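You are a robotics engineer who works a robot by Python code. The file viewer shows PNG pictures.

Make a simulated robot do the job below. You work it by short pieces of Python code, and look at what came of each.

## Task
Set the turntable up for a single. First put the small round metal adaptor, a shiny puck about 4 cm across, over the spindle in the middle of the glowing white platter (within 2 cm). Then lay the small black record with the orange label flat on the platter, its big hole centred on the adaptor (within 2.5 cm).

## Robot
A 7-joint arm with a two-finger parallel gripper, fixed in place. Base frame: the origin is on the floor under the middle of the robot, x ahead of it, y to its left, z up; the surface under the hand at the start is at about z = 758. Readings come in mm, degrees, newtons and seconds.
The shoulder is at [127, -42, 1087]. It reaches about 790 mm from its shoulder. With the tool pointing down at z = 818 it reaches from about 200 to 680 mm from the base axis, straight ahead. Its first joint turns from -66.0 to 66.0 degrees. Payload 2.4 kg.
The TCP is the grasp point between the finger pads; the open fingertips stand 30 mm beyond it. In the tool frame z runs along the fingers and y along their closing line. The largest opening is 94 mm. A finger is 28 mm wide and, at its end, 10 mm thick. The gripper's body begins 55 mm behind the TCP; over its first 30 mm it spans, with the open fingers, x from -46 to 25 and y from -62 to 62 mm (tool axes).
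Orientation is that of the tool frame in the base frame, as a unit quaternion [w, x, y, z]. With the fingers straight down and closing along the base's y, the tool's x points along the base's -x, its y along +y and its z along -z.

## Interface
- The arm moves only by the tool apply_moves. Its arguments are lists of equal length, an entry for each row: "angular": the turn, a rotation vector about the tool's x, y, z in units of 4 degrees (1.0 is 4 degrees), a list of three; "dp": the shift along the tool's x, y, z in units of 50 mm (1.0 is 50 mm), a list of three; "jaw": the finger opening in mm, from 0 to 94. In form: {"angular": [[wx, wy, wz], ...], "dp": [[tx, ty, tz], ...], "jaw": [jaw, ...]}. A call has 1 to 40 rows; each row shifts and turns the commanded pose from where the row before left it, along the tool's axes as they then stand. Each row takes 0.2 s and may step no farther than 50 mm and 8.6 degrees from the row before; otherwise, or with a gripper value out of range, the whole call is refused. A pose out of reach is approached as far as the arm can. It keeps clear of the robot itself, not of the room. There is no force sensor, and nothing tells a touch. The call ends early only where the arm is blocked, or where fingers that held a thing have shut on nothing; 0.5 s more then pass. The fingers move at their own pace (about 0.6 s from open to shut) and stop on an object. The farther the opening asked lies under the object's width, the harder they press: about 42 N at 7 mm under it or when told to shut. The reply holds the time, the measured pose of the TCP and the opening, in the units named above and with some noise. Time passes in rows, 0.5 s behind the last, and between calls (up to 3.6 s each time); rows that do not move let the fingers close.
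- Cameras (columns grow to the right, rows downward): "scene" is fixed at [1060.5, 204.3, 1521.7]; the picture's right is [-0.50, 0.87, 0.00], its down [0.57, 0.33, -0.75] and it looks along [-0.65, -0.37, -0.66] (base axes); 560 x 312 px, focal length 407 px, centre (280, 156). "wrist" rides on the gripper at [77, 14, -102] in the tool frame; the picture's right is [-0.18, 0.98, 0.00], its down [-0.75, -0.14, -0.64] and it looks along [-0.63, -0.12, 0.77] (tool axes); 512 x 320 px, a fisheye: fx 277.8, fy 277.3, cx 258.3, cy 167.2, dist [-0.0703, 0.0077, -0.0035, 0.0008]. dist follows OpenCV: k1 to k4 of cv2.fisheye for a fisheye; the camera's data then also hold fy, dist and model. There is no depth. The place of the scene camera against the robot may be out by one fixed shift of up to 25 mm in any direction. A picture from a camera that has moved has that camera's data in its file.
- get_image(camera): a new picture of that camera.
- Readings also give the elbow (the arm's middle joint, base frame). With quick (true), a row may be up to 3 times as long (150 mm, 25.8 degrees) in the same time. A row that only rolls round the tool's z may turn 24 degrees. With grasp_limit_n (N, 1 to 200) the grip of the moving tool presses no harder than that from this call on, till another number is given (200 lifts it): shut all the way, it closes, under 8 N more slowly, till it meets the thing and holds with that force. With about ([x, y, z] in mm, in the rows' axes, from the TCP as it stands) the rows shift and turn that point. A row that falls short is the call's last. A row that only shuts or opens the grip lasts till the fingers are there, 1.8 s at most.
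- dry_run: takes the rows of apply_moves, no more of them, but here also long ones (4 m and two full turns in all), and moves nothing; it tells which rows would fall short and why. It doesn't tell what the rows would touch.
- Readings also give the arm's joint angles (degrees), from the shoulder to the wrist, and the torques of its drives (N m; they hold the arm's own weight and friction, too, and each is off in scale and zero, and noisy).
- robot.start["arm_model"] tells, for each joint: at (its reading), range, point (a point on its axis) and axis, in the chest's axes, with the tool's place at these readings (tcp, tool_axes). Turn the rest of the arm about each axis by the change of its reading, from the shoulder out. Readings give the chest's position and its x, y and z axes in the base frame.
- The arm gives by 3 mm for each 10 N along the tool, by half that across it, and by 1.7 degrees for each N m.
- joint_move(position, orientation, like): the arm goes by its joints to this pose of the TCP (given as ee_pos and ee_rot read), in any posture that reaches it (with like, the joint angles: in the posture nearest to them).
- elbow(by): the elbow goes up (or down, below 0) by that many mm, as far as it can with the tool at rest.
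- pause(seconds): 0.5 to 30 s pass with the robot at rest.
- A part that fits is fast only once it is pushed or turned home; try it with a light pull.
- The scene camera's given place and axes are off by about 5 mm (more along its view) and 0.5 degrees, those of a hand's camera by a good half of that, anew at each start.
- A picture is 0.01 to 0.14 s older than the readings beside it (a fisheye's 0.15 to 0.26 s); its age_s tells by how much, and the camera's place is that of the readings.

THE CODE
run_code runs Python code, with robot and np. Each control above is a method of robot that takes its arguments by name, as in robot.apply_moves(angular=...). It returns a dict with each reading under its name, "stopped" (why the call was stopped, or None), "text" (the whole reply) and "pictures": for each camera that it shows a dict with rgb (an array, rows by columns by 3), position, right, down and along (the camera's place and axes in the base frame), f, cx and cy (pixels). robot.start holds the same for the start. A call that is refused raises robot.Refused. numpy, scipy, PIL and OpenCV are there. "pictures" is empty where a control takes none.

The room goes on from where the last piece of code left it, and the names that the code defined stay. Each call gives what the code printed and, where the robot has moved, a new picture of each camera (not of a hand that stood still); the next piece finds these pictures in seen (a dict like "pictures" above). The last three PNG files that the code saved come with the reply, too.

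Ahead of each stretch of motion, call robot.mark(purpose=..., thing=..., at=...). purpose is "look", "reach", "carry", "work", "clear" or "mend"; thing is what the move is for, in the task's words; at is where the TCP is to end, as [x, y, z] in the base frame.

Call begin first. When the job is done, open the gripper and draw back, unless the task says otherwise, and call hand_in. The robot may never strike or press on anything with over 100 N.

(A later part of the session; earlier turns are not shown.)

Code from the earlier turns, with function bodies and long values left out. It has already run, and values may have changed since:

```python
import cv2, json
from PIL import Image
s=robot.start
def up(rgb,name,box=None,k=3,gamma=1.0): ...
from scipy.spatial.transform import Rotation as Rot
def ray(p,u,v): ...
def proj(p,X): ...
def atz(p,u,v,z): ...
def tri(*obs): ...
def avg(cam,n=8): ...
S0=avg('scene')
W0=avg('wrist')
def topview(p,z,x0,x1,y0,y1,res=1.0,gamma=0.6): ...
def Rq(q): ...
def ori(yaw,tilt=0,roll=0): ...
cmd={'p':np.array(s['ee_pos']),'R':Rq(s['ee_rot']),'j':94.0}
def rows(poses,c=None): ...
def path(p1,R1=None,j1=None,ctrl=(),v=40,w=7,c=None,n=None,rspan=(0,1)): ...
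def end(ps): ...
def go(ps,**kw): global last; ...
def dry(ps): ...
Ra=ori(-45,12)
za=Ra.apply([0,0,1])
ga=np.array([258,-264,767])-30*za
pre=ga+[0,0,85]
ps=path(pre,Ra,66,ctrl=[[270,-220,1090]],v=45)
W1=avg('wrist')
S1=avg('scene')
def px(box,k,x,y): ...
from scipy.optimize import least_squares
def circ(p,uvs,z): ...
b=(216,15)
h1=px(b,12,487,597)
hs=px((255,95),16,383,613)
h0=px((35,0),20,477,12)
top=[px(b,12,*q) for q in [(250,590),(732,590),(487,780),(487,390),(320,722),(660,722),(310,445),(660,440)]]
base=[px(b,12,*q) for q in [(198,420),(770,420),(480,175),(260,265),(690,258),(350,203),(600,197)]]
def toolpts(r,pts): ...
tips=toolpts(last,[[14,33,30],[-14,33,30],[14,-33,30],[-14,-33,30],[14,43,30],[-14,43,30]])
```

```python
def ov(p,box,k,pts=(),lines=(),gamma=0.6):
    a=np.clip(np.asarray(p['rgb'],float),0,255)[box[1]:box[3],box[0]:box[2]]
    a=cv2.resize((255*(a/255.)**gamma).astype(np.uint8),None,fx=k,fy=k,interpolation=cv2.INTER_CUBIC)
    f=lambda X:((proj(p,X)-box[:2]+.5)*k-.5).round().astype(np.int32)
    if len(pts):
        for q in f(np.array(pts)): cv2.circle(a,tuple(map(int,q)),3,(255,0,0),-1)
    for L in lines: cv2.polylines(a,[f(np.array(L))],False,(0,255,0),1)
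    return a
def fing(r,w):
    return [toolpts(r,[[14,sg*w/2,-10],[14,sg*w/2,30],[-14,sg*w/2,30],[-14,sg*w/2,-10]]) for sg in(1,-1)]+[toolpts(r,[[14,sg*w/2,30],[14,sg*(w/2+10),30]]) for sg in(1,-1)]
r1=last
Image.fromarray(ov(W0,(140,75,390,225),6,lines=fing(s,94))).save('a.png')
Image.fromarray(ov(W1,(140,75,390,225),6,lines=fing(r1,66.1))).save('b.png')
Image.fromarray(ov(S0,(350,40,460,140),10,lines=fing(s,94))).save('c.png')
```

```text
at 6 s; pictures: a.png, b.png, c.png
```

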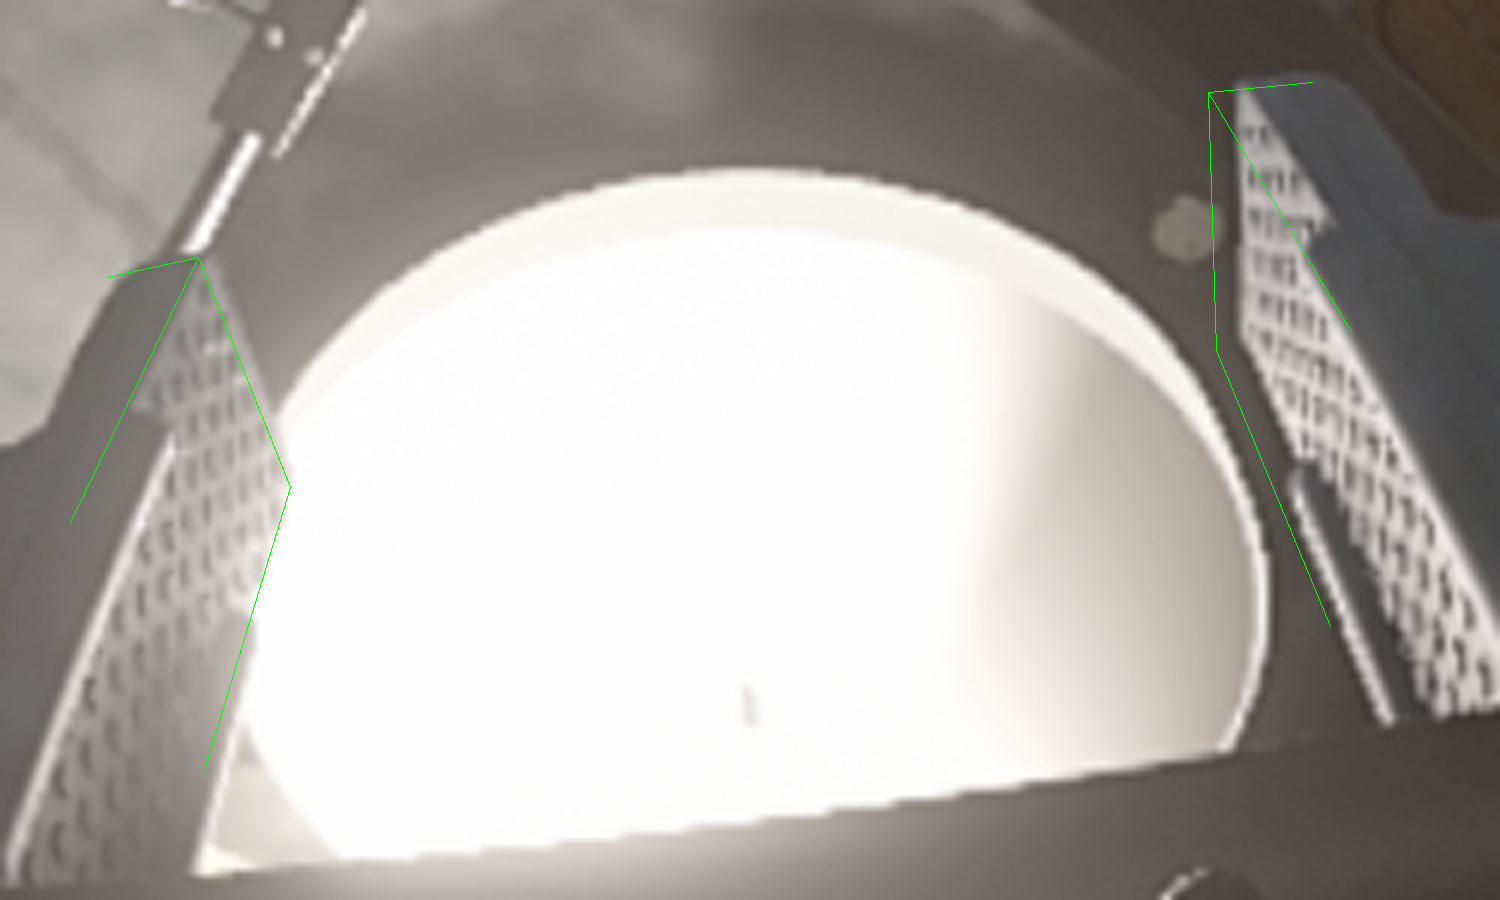

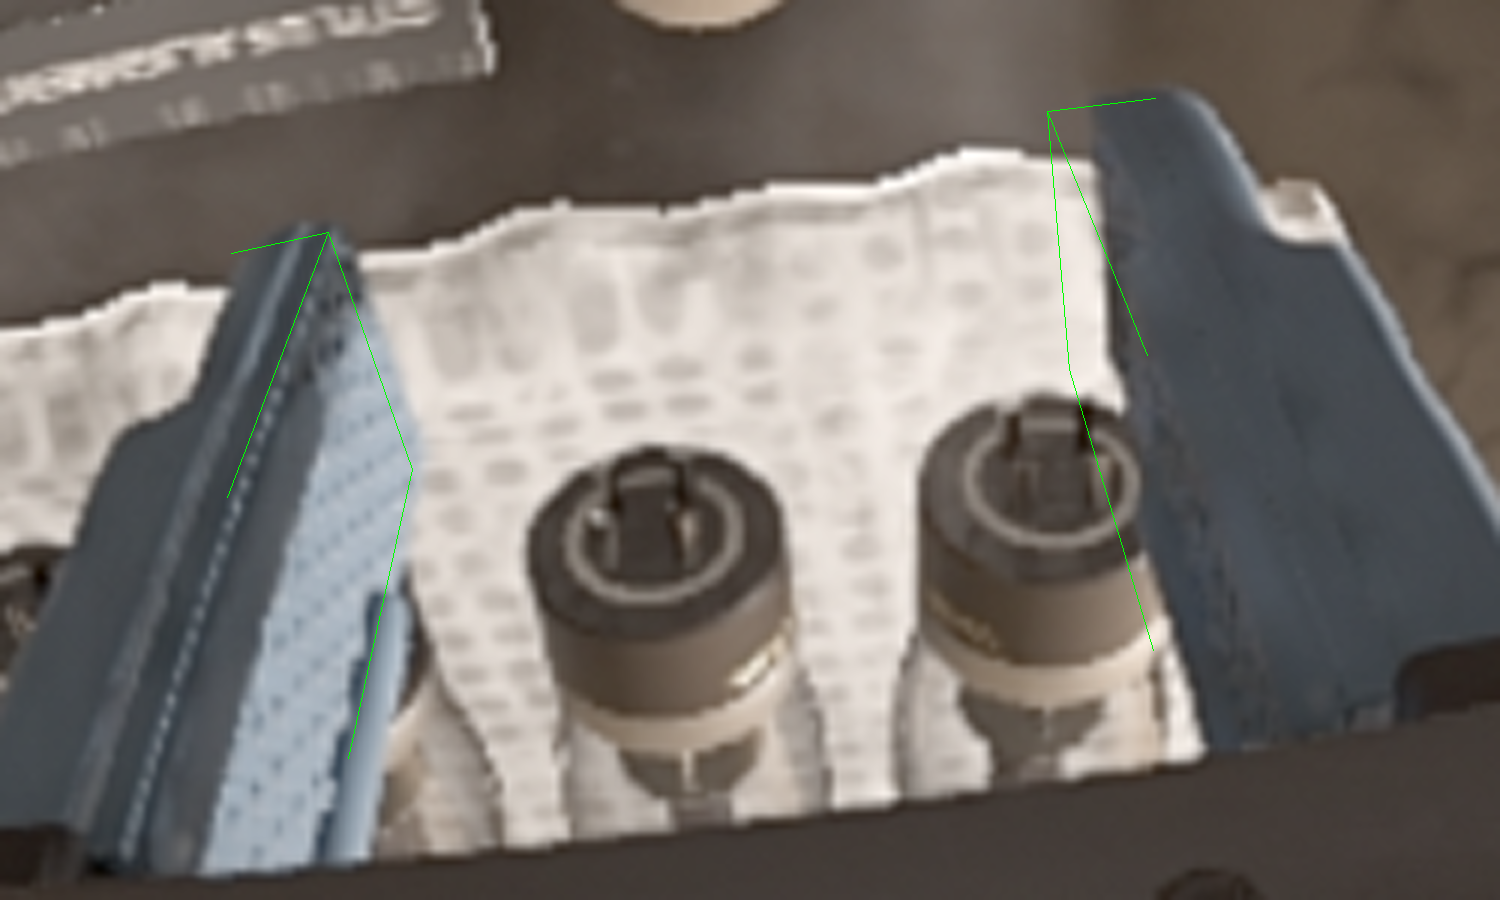

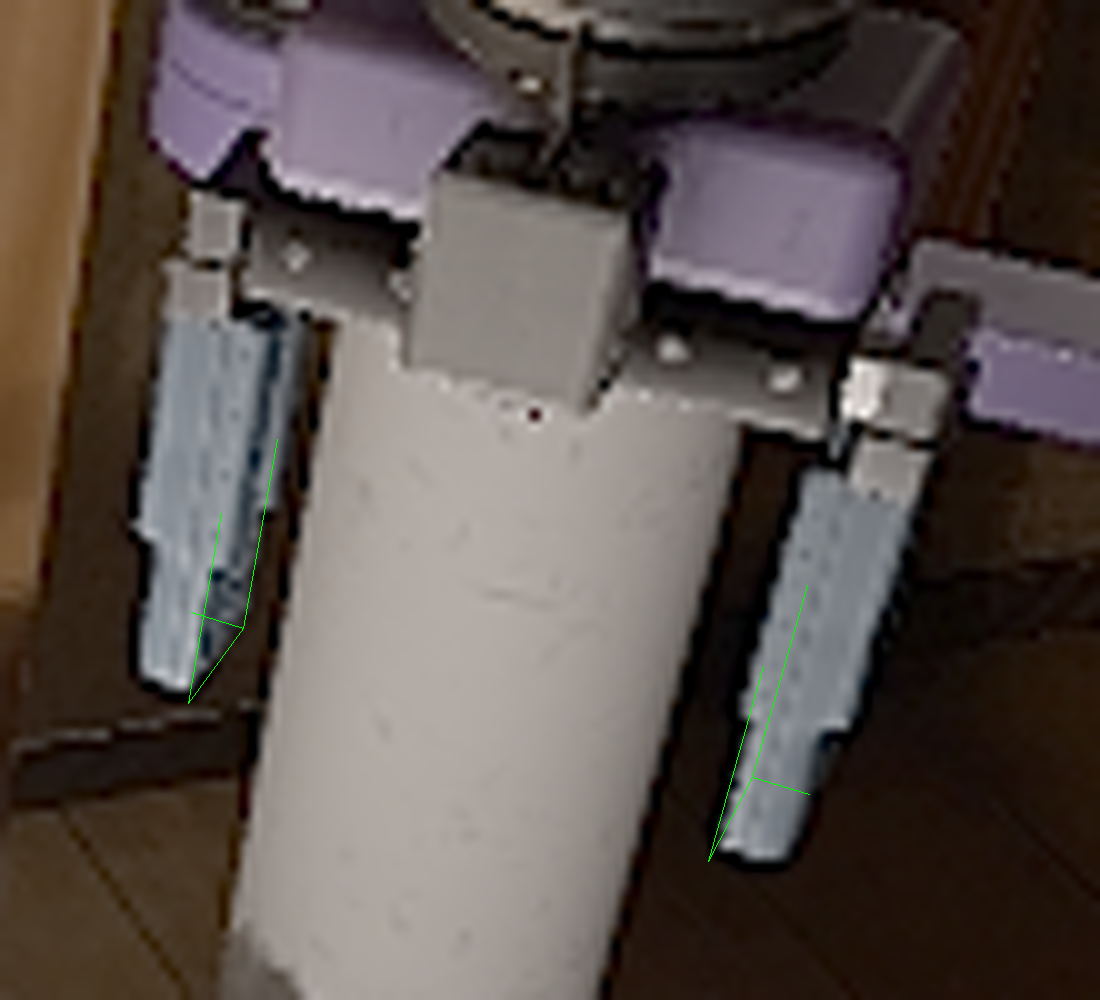

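```python
CAMt=Rq(s['ee_rot']).inv().apply(W0['position']-np.array(s['ee_pos']))
def CM(p): 
    return Rot.from_matrix(np.c_[p['right'],p['down'],p['along']])
CAMR=Rq(s['ee_rot']).inv()*CM(W0)
print(CAMt, Rq(r1['ee_rot']).inv().apply(W1['position']-np.array(r1['ee_pos'])))
def tool_of(p):
    R=CM(p)*CAMR.inv(); return p['position']-R.apply(CAMt),R
def fix(p,x):
    q=dict(p); R=CM(p); q['position']=p['position']+R.apply(x[:3]); M=(R*Rot.from_rotvec(np.radians(x[3:6]))).as_matrix()
    q['right'],q['down'],q['along']=M.T; return q
V={'W0':W0,'W1':W1,'S':S0}
b=(140,75)
FO=[('W0','W0',14,1,94,px(b,6,1238,82)),('W0','W0',-14,1,94,px(b,6,1242,335)),('W0','W0',14,-1,94,px(b,6,208,252)),('W0','W0',-14,-1,94,px(b,6,297,475)),
('W1','W1',14,1,66.1,px(b,6,1090,97)),('W1','W1',-14,1,66.1,px(b,6,1108,355)),('W1','W1',14,-1,66.1,px(b,6,338,226)),('W1','W1',-14,-1,66.1,px(b,6,424,455)),
('S','W0',-14,1,94,px((350,40),10,718,855)),('S','W0',-14,-1,94,px((350,40),10,188,695)),
('S','W1',14,1,86,px((255,95),16,522,495)),('S','W1',-14,1,86,px((255,95),16,360,495)),('S','W1',-14,-1,66,px((255,95),16,243,243))]
PO={'spb':[('S',px((200,190),5,542,443)),('W0',px(b,6,752,720))],
'spt':[('S',px((200,190),5,543,418)),('W0',px(b,6,752,722))],
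'rec':[('S',px((130,90),8,357,531)),('W0',px((0,0),6,263,805))],
'ad':[('S',hs),('W0',h0),('W1',h1)],
'btn':[('S',px((200,190),5,1013,381)),('W0',px(b,6,1188,228))],
'gau':[('W1',px(b,6,493,72)),('S',px((255,95),16,200,625)),('W0',px((35,0),20,328,130))],
'cab':[('W1',px((0,0),3,1286,70)),('W0',px((0,0),6,745,78))]}
PO['spb'][1]=('W0',px(b,6,748,693))
def ba(show=True):
    global xw,xs,PT,VF,gap
    names=list(PO); wv=[k for k in V if k!='S']
    X0=np.concatenate([tri(*[(V[v],*uv) for v,uv in PO[n]])[0] for n in names])
    def views(x):
        F={'S':fix(V['S'],x[6:12])}
        for i,k in enumerate(wv): F[k]=fix(V[k],x[:6]+x[13+6*i:19+6*i])
        return F
    n0=13+6*len(wv)
    def res(x):
        F=views(x); r=[x[:3]/2.5,x[3:6]/.3,x[6:9]/10,x[9:12]/.5,[x[12]/2]]
        for i in range(len(wv)): r+= [x[13+6*i:16+6*i]/.6,x[16+6*i:19+6*i]/.15]
        for v,t,fx,sg,w,uv in FO:
            p,R=tool_of(V[t]); X=p+R.apply([fx,sg*(w+x[12])/2,30])
            r.append((proj(F[v] if v=='S' else fix(V[v],x[:6]),X)[0]-uv)/(0.8 if v=='S' else 1.2))
        for i,n in enumerate(names):
            for v,uv in PO[n]: r.append((proj(F[v],x[n0+3*i:n0+3+3*i])[0]-uv)/0.5)
        return np.concatenate(r)
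    o=least_squares(res,np.r_[np.zeros(n0),X0],loss='soft_l1'); x=o.x
    sd=np.sqrt(np.diag(np.linalg.pinv(o.jac.T@o.jac)))
    xw,xs,gap=x[:6],x[6:12],x[12]; VF=views(x); PT={n:x[n0+3*i:n0+3+3*i] for i,n in enumerate(names)}
    print('wrist',xw.round(2),sd[:6].round(2),'\nscene',xs.round(2),'gap',gap.round(2),'cost',o.cost)
    for i,n in enumerate(names): print(n,PT[n].round(1),sd[n0+3*i:n0+3*i+3].round(1),[(v,(proj(VF[v],PT[n])[0]-uv).round(1).tolist()) for v,uv in PO[n]])
ba()
for z in (790,793,796): print(z,circ(VF['W1'],top,z))
for z in (765,768,771): print(z,circ(VF['W1'],base,z))
```

```text
[  77.82824437   14.04437176 -102.1       ] [  78.22222782   14.9614868  -102.82435017]
wrist [-1.88  0.85 -0.6  -0.1   0.05 -0.1 ] [0.71 0.75 1.46 0.25 0.22 0.18] 
scene [ 0.31 -1.44  0.25 -0.14 -0.13  0.3 ] gap 2.4 cost 5.40744445423473
spb [697.7  48.7 894.4] [2.5 1.6 2.5] [('S', [-0.2, -0.1]), ('W0', [0.2, -0.1])]
spt [696.4  48.9 907.7] [2.5 1.7 2.4] [('S', [0.3, 0.1]), ('W0', [-0.4, 0.1])]
rec [ 512.5 -428.1  829.3] [1.8 3.2 2.8] [('S', [-0.0, -0.1]), ('W0', [0.1, -0.0])]
ad [ 256.7 -264.1  792.2] [1.  1.3 2.1] [('S', [0.4, 0.2]), ('W0', [0.2, -0.1]), ('W1', [-0.0, 0.2])]
btn [577.1 182.6 873.6] [2.  1.6 2.5] [('S', [-0.3, -0.0]), ('W0', [0.2, -0.1])]
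gau [ 252.3 -308.2  770.7] [1.1 1.7 2.3] [('W1', [0.1, -0.2]), ('S', [-0.3, -0.2]), ('W0', [-0.3, 0.1])]
cab [ 353.  -142.9  768.1] [1.5 1.3 2.1] [('W1', [0.0, -0.1]), ('W0', [-0.1, 0.2])]
790 (array([ 257.25, -264.32,   14.5 ]), np.float64(0.43))
793 (array([ 256.19, -262.93,   14.25]), np.float64(0.42))
796 (array([ 255.13, -261.53,   14.  ]), np.float64(0.42))
765 (array([ 257.95, -265.24,   19.08]), np.float64(0.38))
768 (array([ 257.01, -264.  ,   18.79]), np.float64(0.38))
771 (array([ 256.07, -262.77,   18.51]), np.float64(0.37))
at 6 s; pictures: none, as the robot has not moved
```

```python
ga=np.array([256.8,-263.8,775])-30*za+[-1,1.3,0]
robot.mark(purpose='reach',thing='adaptor',at=ga.tolist())
r2=go(path(ga,Ra,43,v=18))
W2=avg('wrist');S2=avg('scene')
def ring(c,r,R=None,n=60):
    t=np.linspace(0,2*np.pi,n+1); P=np.c_[r*np.cos(t),r*np.sin(t),0*t]
    return np.array(c)+(P if R is None else R.apply(P))
Image.fromarray(ov(fix(W2,xw),(190,60,340,190),8,lines=[ring([256.8,-263.8,768.5],18.8),ring([256.8,-263.8,791.5],14.4)])).save('a.png')
up(S2['rgb'],'b.png',box=(255,95,305,150),k=16,gamma=0.45)
```

```text
time: 8.3
ee_pos: [251.6, -259.0, 805.9]
ee_rot: [0.097, 0.381, 0.918, -0.04]
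width: 43.0
joint angles: [-48.6, 116.6, 58.1, 106.9, 50.5, 6.2, -72.9]
joint torques: [-0.19, 0.51, -8.77, -1.73, 0.03, -0.09, -0.03]
elbow: [186.2, -141.5, 1250.4]
joints allow a turn about the tool's z of: [360.0, -130.0]
chest position: [-0.7, -0.1, 1120.9]
chest axes: [[1.0, 0.0, 0.0], [0.0, 1.0, 0.0], [0.0, 0.0, 1.0]]
stopped None err [ 0.2 -0.9  1.6] [-0.02 -0.06 -0.08]
at 8 s; pictures: scene, wrist, a.png, b.png
```

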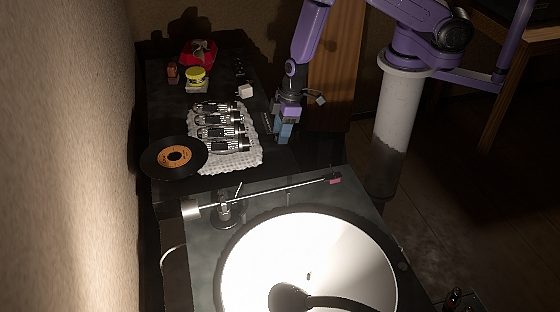

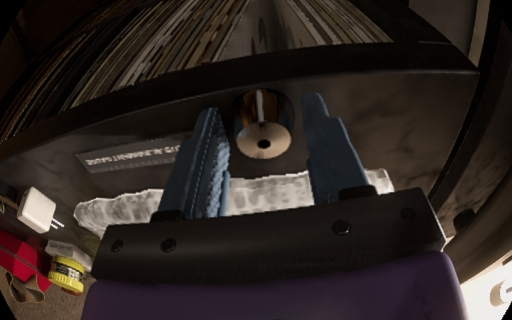

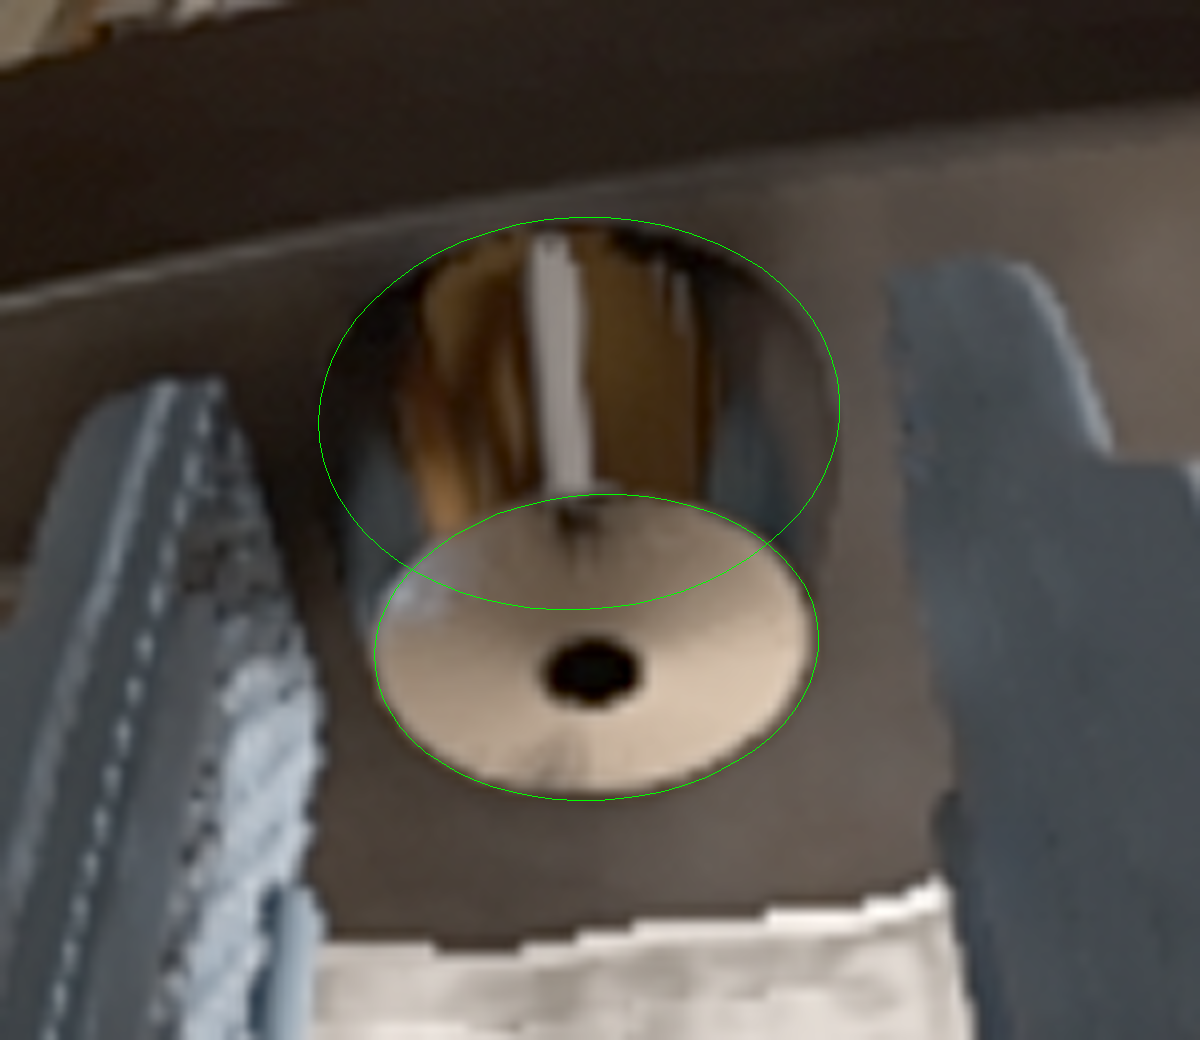

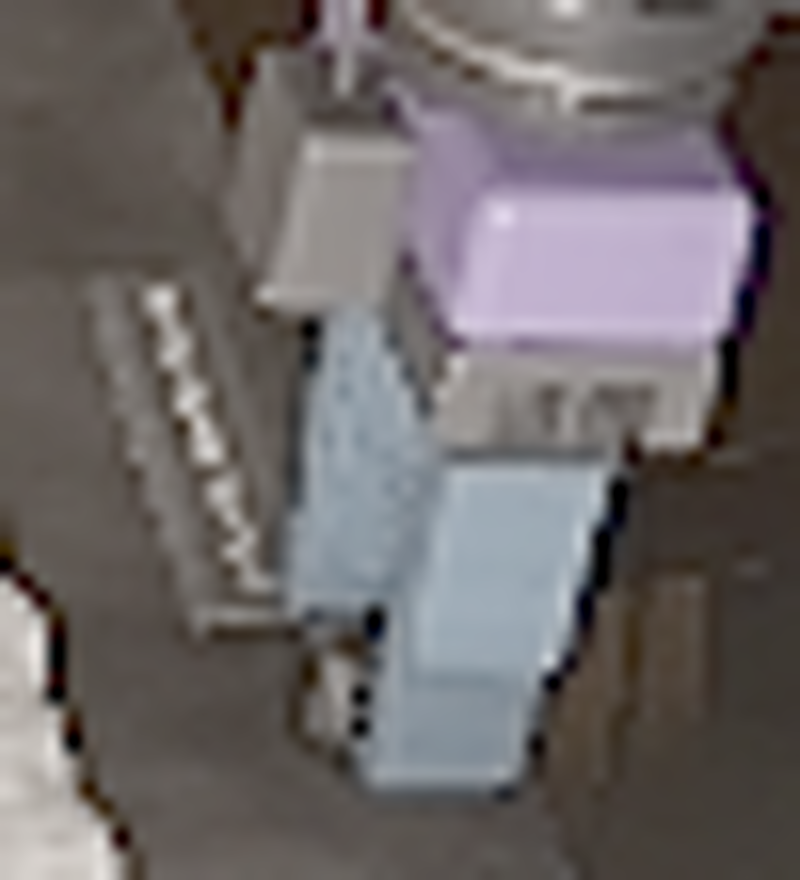

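```python
r3=go([(cmd['p'],cmd['R'],0)],grasp_limit_n=20)
W3=avg('wrist')
Image.fromarray(ov(fix(W3,xw),(190,60,340,190),8,lines=[ring([256.8,-263.8,768.5],18.8),ring([256.8,-263.8,791.5],14.4)])).save('a.png')
up(W2['rgb'],'b.png',k=3,gamma=0.55)
```

```text
time: 9.4
ee_pos: [251.5, -259.2, 806.0]
ee_rot: [0.097, 0.381, 0.918, -0.04]
width: 34.1
joint angles: [-48.6, 116.6, 58.1, 106.9, 50.4, 6.2, -72.9]
joint torques: [0.03, 0.22, -8.73, -1.51, 0.0, -0.06, -0.04]
elbow: [186.2, -141.5, 1250.4]
joints allow a turn about the tool's z of: [360.0, -130.0]
chest position: [-0.7, -0.1, 1120.9]
chest axes: [[1.0, 0.0, 0.0], [0.0, 1.0, 0.0], [0.0, 0.0, 1.0]]
stopped None err [ 0.1 -1.1  1.7] [-0.02 -0.06 -0.08]
at 9 s; pictures: scene, wrist, a.png, b.png
```

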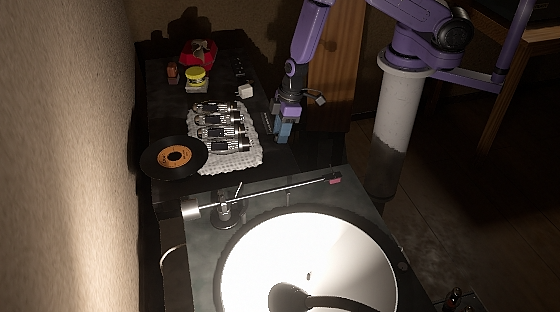

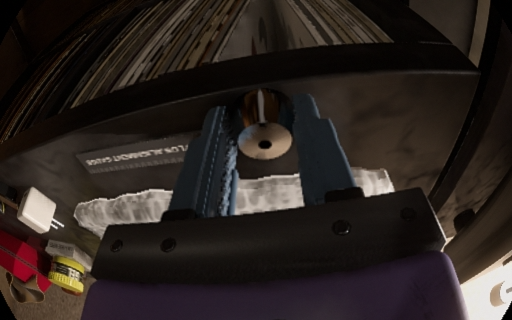

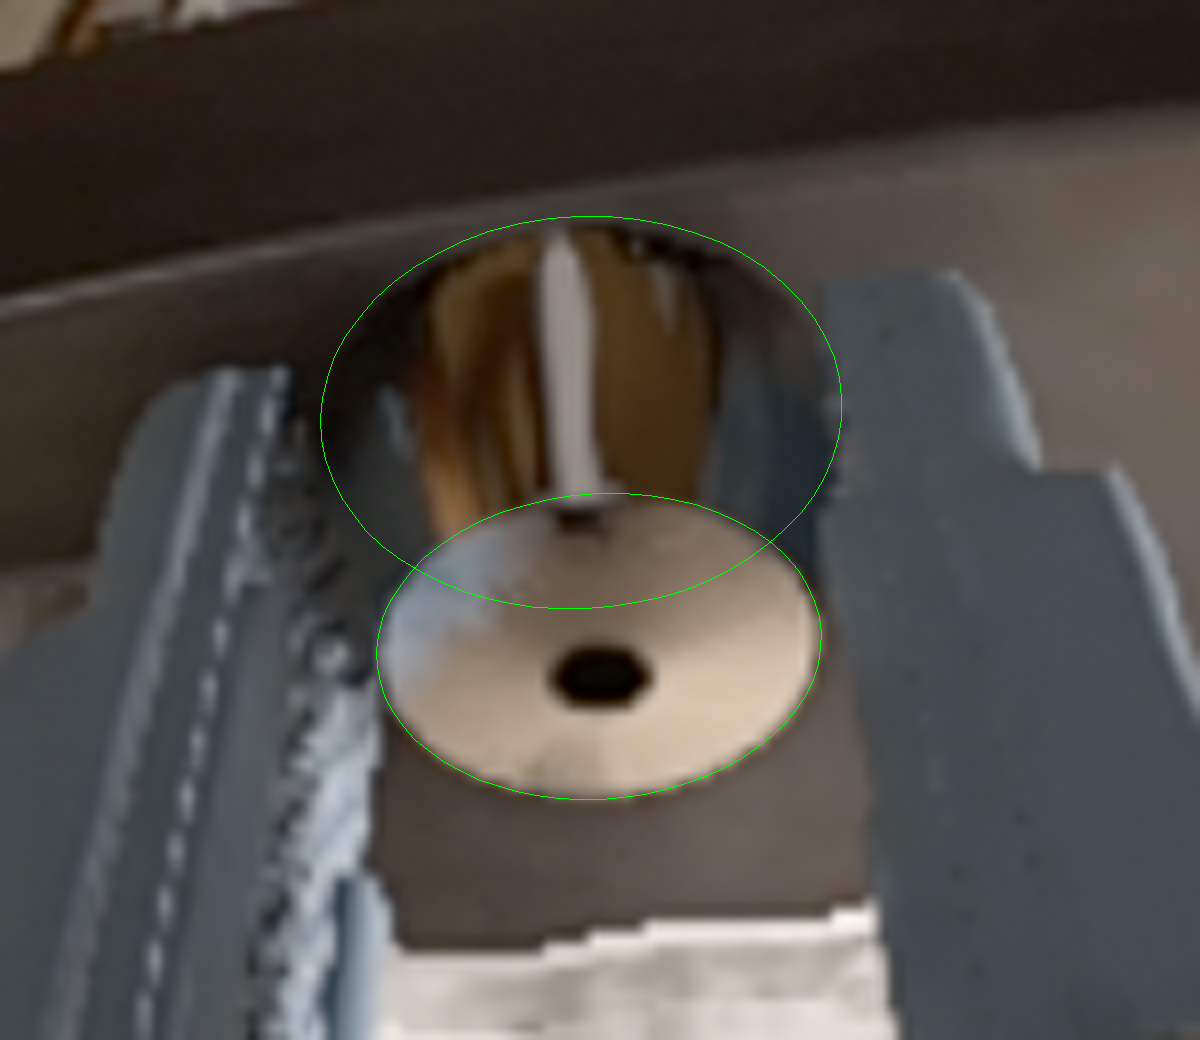

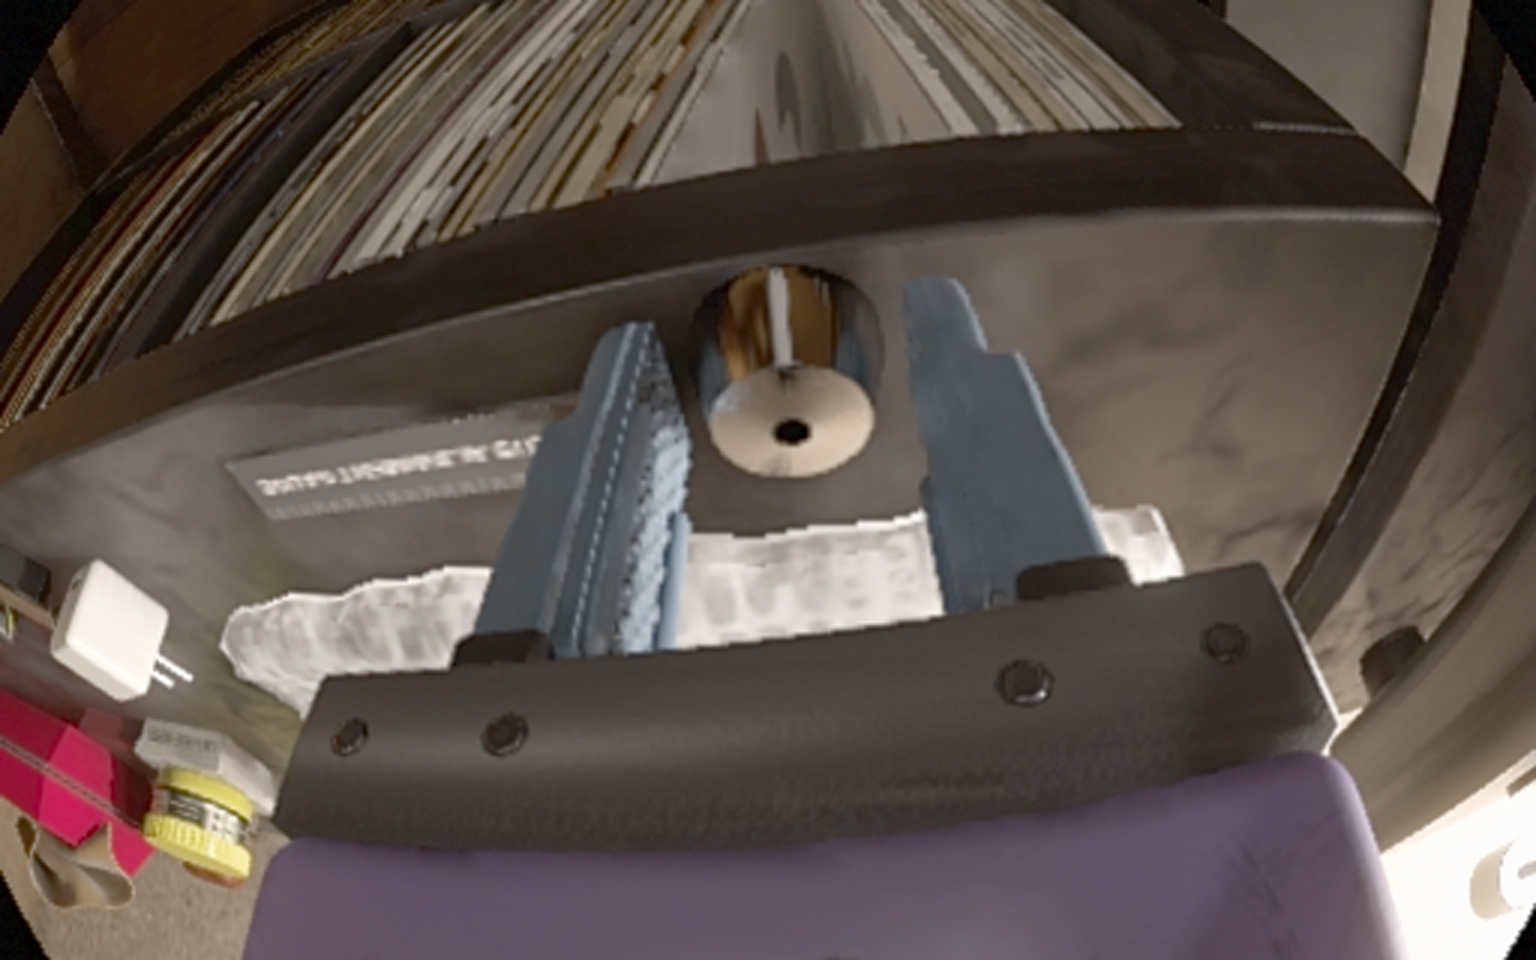

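```python
V['W2']=W2
PO['ad'].append(('W2',px((190,60),8,592,672))); PO['cab'].append(('W2',px((0,0),3,1439,222)))
PO['gau2']=[('W1',px((0,0),3,346,325)),('W2',px((0,0),3,275,520)),('S',px((255,95),16,88,278))]
ba()
SF=VF['S']; b=(200,190)
sh=[px(b,5,*q) for q in [(66,470),(92,340),(350,90),(530,66),(700,92),(850,160)]]
pl=[px(b,5,*q) for q in [(104,500),(140,330),(300,170),(530,113),(760,170),(920,320),(990,520),(982,600),(118,600)]]
print('shadow',circ(SF,sh,872)); 
for z in (894,897,900): print('platter',z,circ(SF,pl,z))
wpl=[px((140,75),6,*q) for q in [(750,228),(1000,280),(1150,375),(1268,590),(1235,745),(500,275),(350,370),(262,770),(335,855)]]
for z in (894,897,900): print('platterW',z,circ(VF['W0'],wpl,z))
for z in (1000,1100,1200): print('lamp ray',atz(SF,287,298,z).round())
pt,Rt=tool_of(W3); W3f=fix(W3,xw)
ht=atz(W3f,*px((190,60),8,601,677),PT['ad'][2]); print(ht)
Rs=ori(4,12)
adT=Rt.inv().apply(ht-pt); adB=Rt.inv().apply([ht[0],ht[1],768.5]-pt); print(adT,adB)
gs=np.array([697,49,896])-Rs.apply(adB)
ps=path(gs+[0,0,48],Rs,0,ctrl=[[250,-258,1080],[540,-40,1070]],v=36)
for q in ps: print(q[0].round())
dry(ps)
```

```text
wrist [-1.8   0.81 -0.64 -0.12  0.02 -0.12] [0.67 0.74 1.36 0.24 0.21 0.17] 
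scene [ 0.48 -2.48  0.48 -0.21 -0.13  0.34] gap 2.42 cost 6.2359543897977705
spb [697.6  48.6 894.6] [2.4 1.6 2.5] [('S', [-0.2, -0.1]), ('W0', [0.2, -0.1])]
spt [696.3  48.8 907.8] [2.4 1.7 2.4] [('S', [0.4, 0.2]), ('W0', [-0.4, 0.1])]
rec [ 512.6 -428.   829.5] [1.8 3.2 2.7] [('S', [-0.1, -0.1]), ('W0', [0.1, -0.0])]
ad [ 256.7 -264.3  792.2] [0.9 1.1 1.4] [('S', [0.3, 0.0]), ('W0', [0.2, -0.1]), ('W1', [-0.2, 0.2]), ('W2', [0.1, -0.1])]
btn [577.1 182.5 873.6] [2.  1.5 2.5] [('S', [-0.3, -0.0]), ('W0', [0.2, -0.1])]
gau [ 252.4 -308.5  770.7] [1.  1.6 2.2] [('W1', [0.1, -0.2]), ('S', [-0.4, -0.3]), ('W0', [-0.2, 0.2])]
cab [ 352.9 -142.8  768.2] [1.4 1.1 1.7] [('W1', [0.1, -0.2]), ('W0', [-0.1, 0.2]), ('W2', [-0.1, 0.1])]
gau2 [ 171.  -381.8  770.9] [1.1 2.4 2. ] [('W1', [0.1, 0.1]), ('W2', [-0.1, -0.0]), ('S', [0.1, 0.4])]
shadow (array([675.92,  42.97, 175.46]), np.float64(2.37))
platter 894 (array([698.77,  49.36, 151.79]), np.float64(1.25))
platter 897 (array([700.49,  50.1 , 151.06]), np.float64(1.24))
platter 900 (array([702.2 ,  50.83, 150.34]), np.float64(1.24))
platterW 894 (array([701.21,  47.33, 153.36]), np.float64(1.24))
platterW 897 (array([698.23,  47.79, 152.  ]), np.float64(1.23))
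platterW 900 (array([695.26,  48.26, 150.65]), np.float64(1.22))
lamp ray [ 800.   64. 1000.]
lamp ray [ 850.   90. 1100.]
lamp ray [ 899.  117. 1200.]
[ 257.52576212 -264.69505285  792.24722037]
[-4.43666242  0.42234834 14.37935658] [ 0.52489643  0.36616511 37.60241091]
[ 251. -258.  807.]
[ 251. -258.  814.]
[ 252. -258.  825.]
[ 253. -257.  839.]
[ 255. -255.  857.]
[ 259. -252.  878.]
[ 266. -247.  901.]
[ 275. -240.  925.]
[ 289. -230.  948.]
[ 306. -217.  970.]
[ 327. -201.  989.]
[ 351. -184. 1005.]
[ 376. -165. 1018.]
[ 403. -145. 1027.]
[ 431. -125. 1033.]
[ 460. -105. 1036.]
[ 487.  -86. 1037.]
[ 515.  -67. 1036.]
[ 541.  -48. 1032.]
[ 566.  -31. 1028.]
[ 590.  -15. 1022.]
[ 6.120e+02 -1.000e+00  1.016e+03]
[ 631.   12. 1009.]
[ 648.   23. 1002.]
[663.  32. 995.]
[674.  39. 990.]
[683.  44. 985.]
[688.  47. 982.]
[690.  48. 981.]
every row is in reach
at 9 s; pictures: scene, wrist
```

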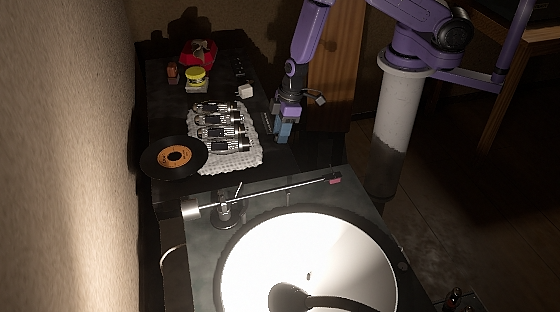

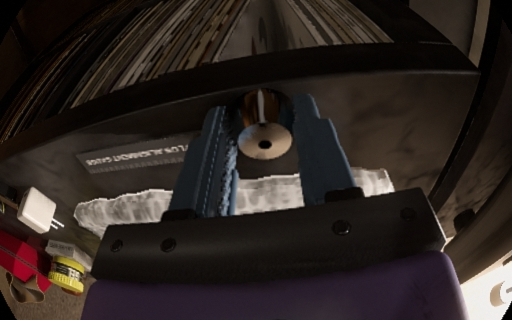

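```python
gs=np.array([698,49,896])-Rs.apply(adB)
robot.mark(purpose='carry',thing='adaptor',at=gs.tolist())
r4=go(path(np.array([385,-170,1005.]),ori(-30,12),0,ctrl=[[250,-258,960]],v=34))
W4=avg('wrist')
up(W4['rgb'],'a.png',k=3,gamma=0.55)
c=proj(fix(W4,xw),PT['rec'])[0].astype(int); print(c)
up(W4['rgb'],'b.png',box=(max(c[0]-80,0),c[1]-70,c[0]+80,c[1]+50),k=8,gamma=0.5)
```

```text
time: 11.1
ee_pos: [268.0, -248.5, 894.4]
ee_rot: [0.096, 0.34, 0.935, -0.036]
width: 10.8
joint angles: [-27.7, 95.2, 37.4, 124.1, 34.7, 9.5, -61.5]
joint torques: [0.18, -0.15, -7.39, -1.4, -0.12, -0.1, 0.06]
elbow: [193.5, -120.0, 1332.1]
joints allow a turn about the tool's z of: [350.0, -140.0]
chest position: [-0.7, -0.1, 1120.9]
chest axes: [[1.0, 0.0, 0.0], [0.0, 1.0, 0.0], [0.0, 0.0, 1.0]]
stopped in row 6: the held thing left the tool; the commanded pose is now the measured one
stopped stopped in row 6: the held thing left the tool; the commanded pose is now the measured one err [-117.   -78.5 -110.6] [ 0.04  0.26 -9.98]
[306 247]
at 11 s; pictures: scene, wrist, a.png, b.png
```

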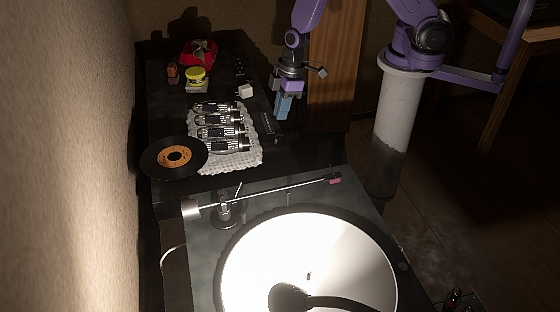

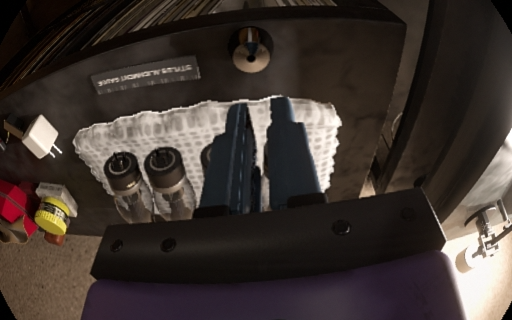

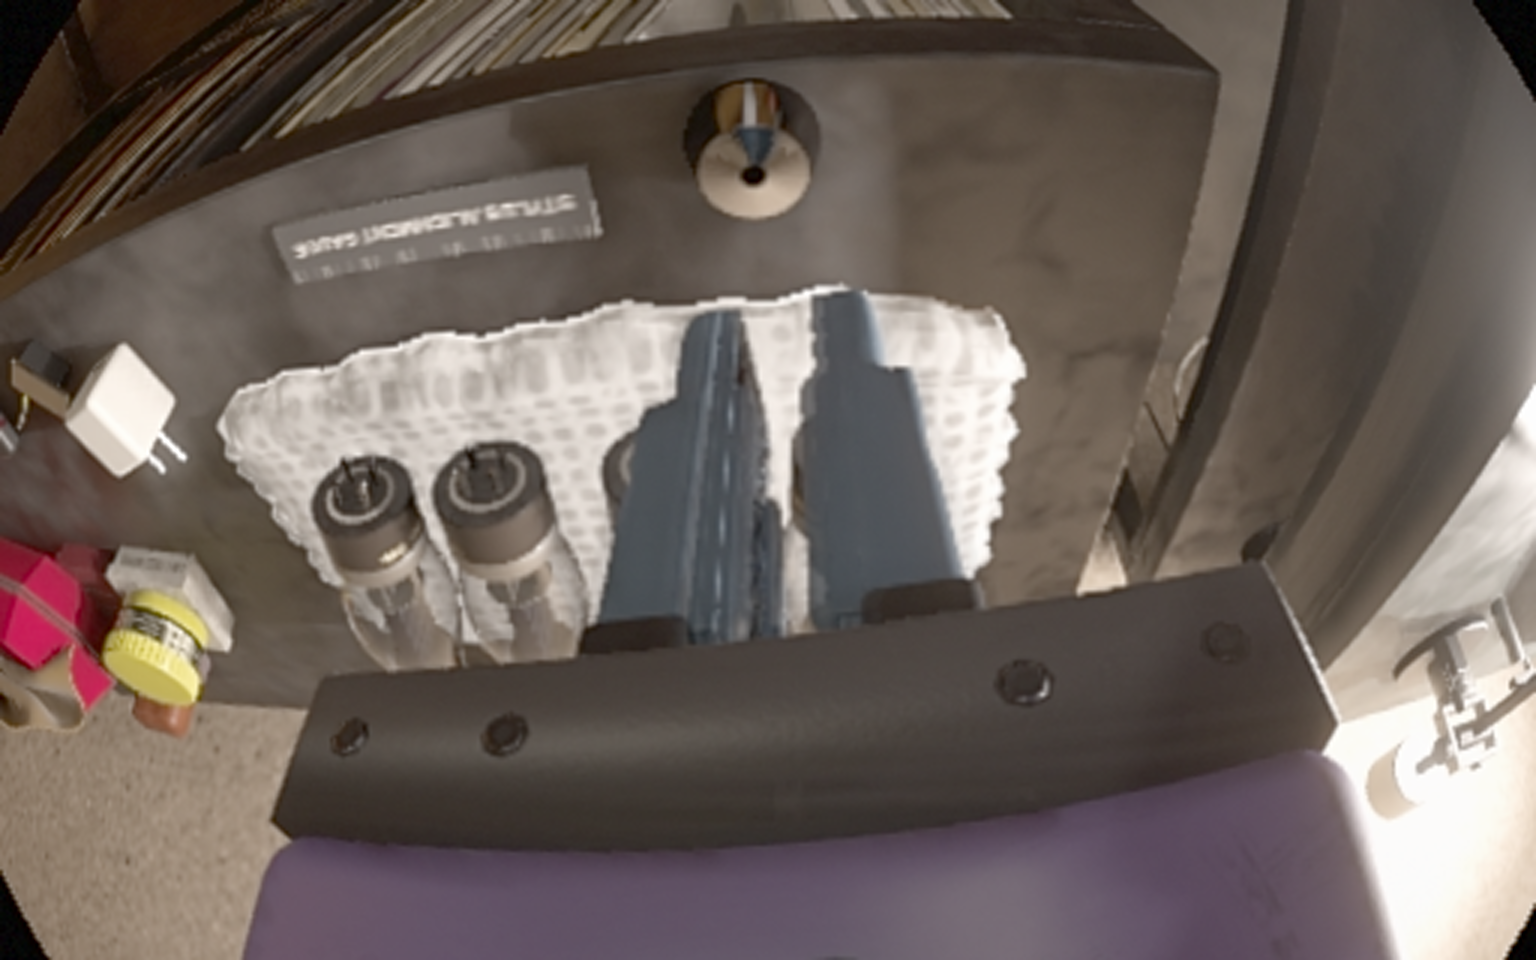

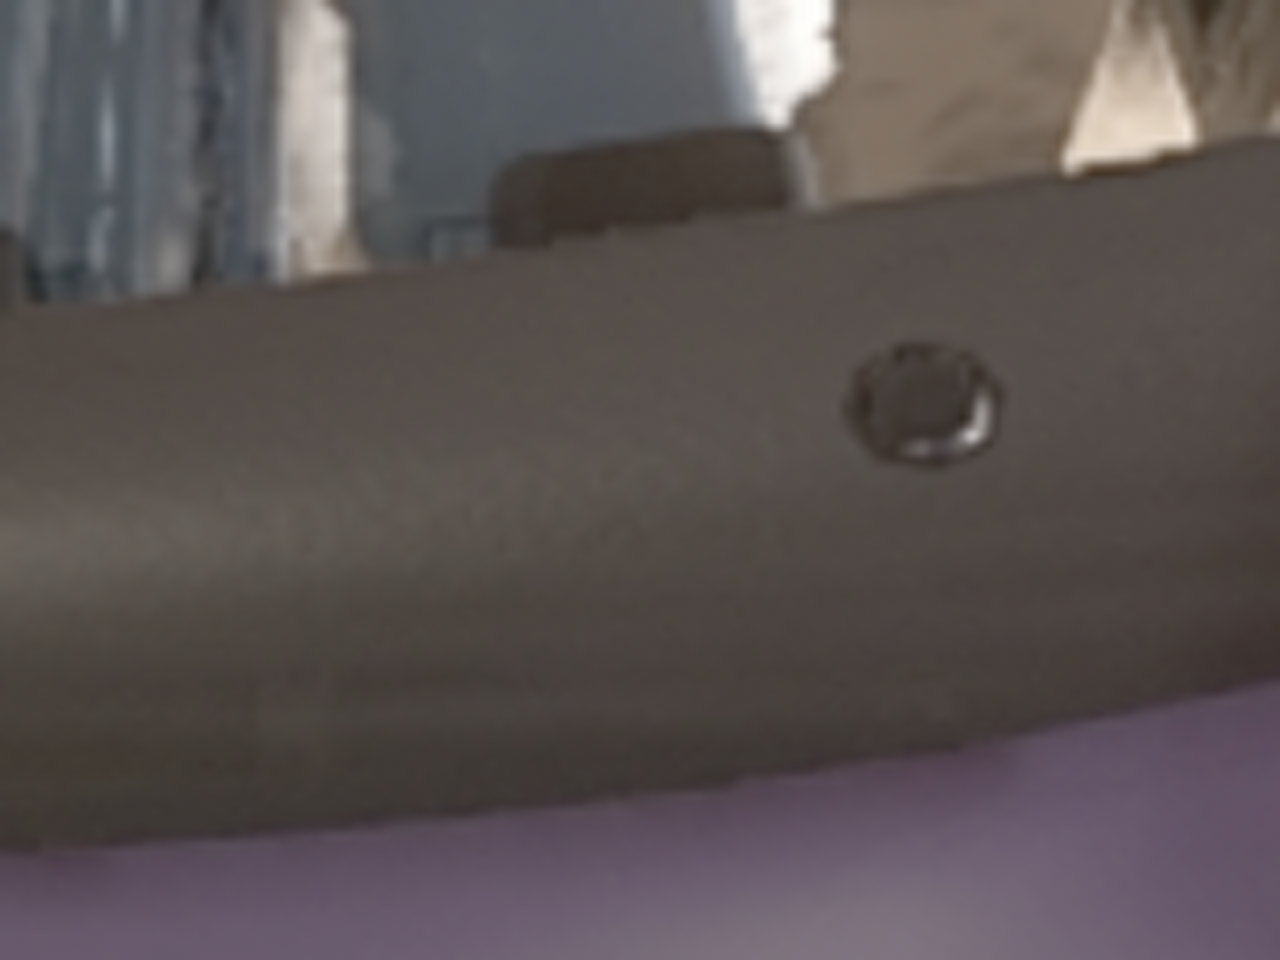

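```python
def sync(r): cmd.update(p=np.array(r['ee_pos']),R=Rq(r['ee_rot']),j=r['width'])
sync(r4)
print(atz(fix(W4,xw),*px((0,0),3,753,175),792.2))
def enh(p,box,k,lo,hi,g=0.7):
    a=np.asarray(p['rgb'],np.float32)[box[1]:box[3],box[0]:box[2]]
    a=cv2.resize(a,None,fx=k,fy=k,interpolation=cv2.INTER_CUBIC)
    return (255*np.clip((a-lo)/(hi-lo),0,1)**g).astype(np.uint8)
Image.fromarray(np.hstack([enh(W2,(220,80,310,165),9,5,70),enh(W3,(220,80,310,165),9,5,70)])).save('a.png')
Image.fromarray(np.hstack([enh(W1,(226,22,286,85),13,5,80),enh(W4,(221,17,281,80),13,5,80)])).save('b.png')
S4=avg('scene',16)
Image.fromarray(np.hstack([enh(S0,(266,125,291,150),30,0,60),enh(S4,(266,125,291,150),30,0,60)])).save('c.png')
for tilt in (0,2,3,4,5,6):
    R=ori(4,tilt); g=np.array([698,49,898])-30*R.apply([0,0,1])
    print(tilt); dry([(np.array([500,-60,1030.]),R,30),(g+[-20,0,40],R,30),(g+[0,0,25],R,30),(g,R,30)])
```

```text
[ 268.60754389 -256.39759719  792.2       ]
0
would fall short: row 3 (row 3: the arm can't take that pose from this posture; short by 4.0 mm and 0.0 degrees; no clear posture reaches the last pose from here; it does with the tool turned by [11.0, -10.0, 0.0] degrees about the base axes)
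2
every row is in reach
3
every row is in reach
4
every row is in reach
5
every row is in reach
6
every row is in reach
at 11 s; pictures: scene, wrist, a.png, b.png, c.png
```

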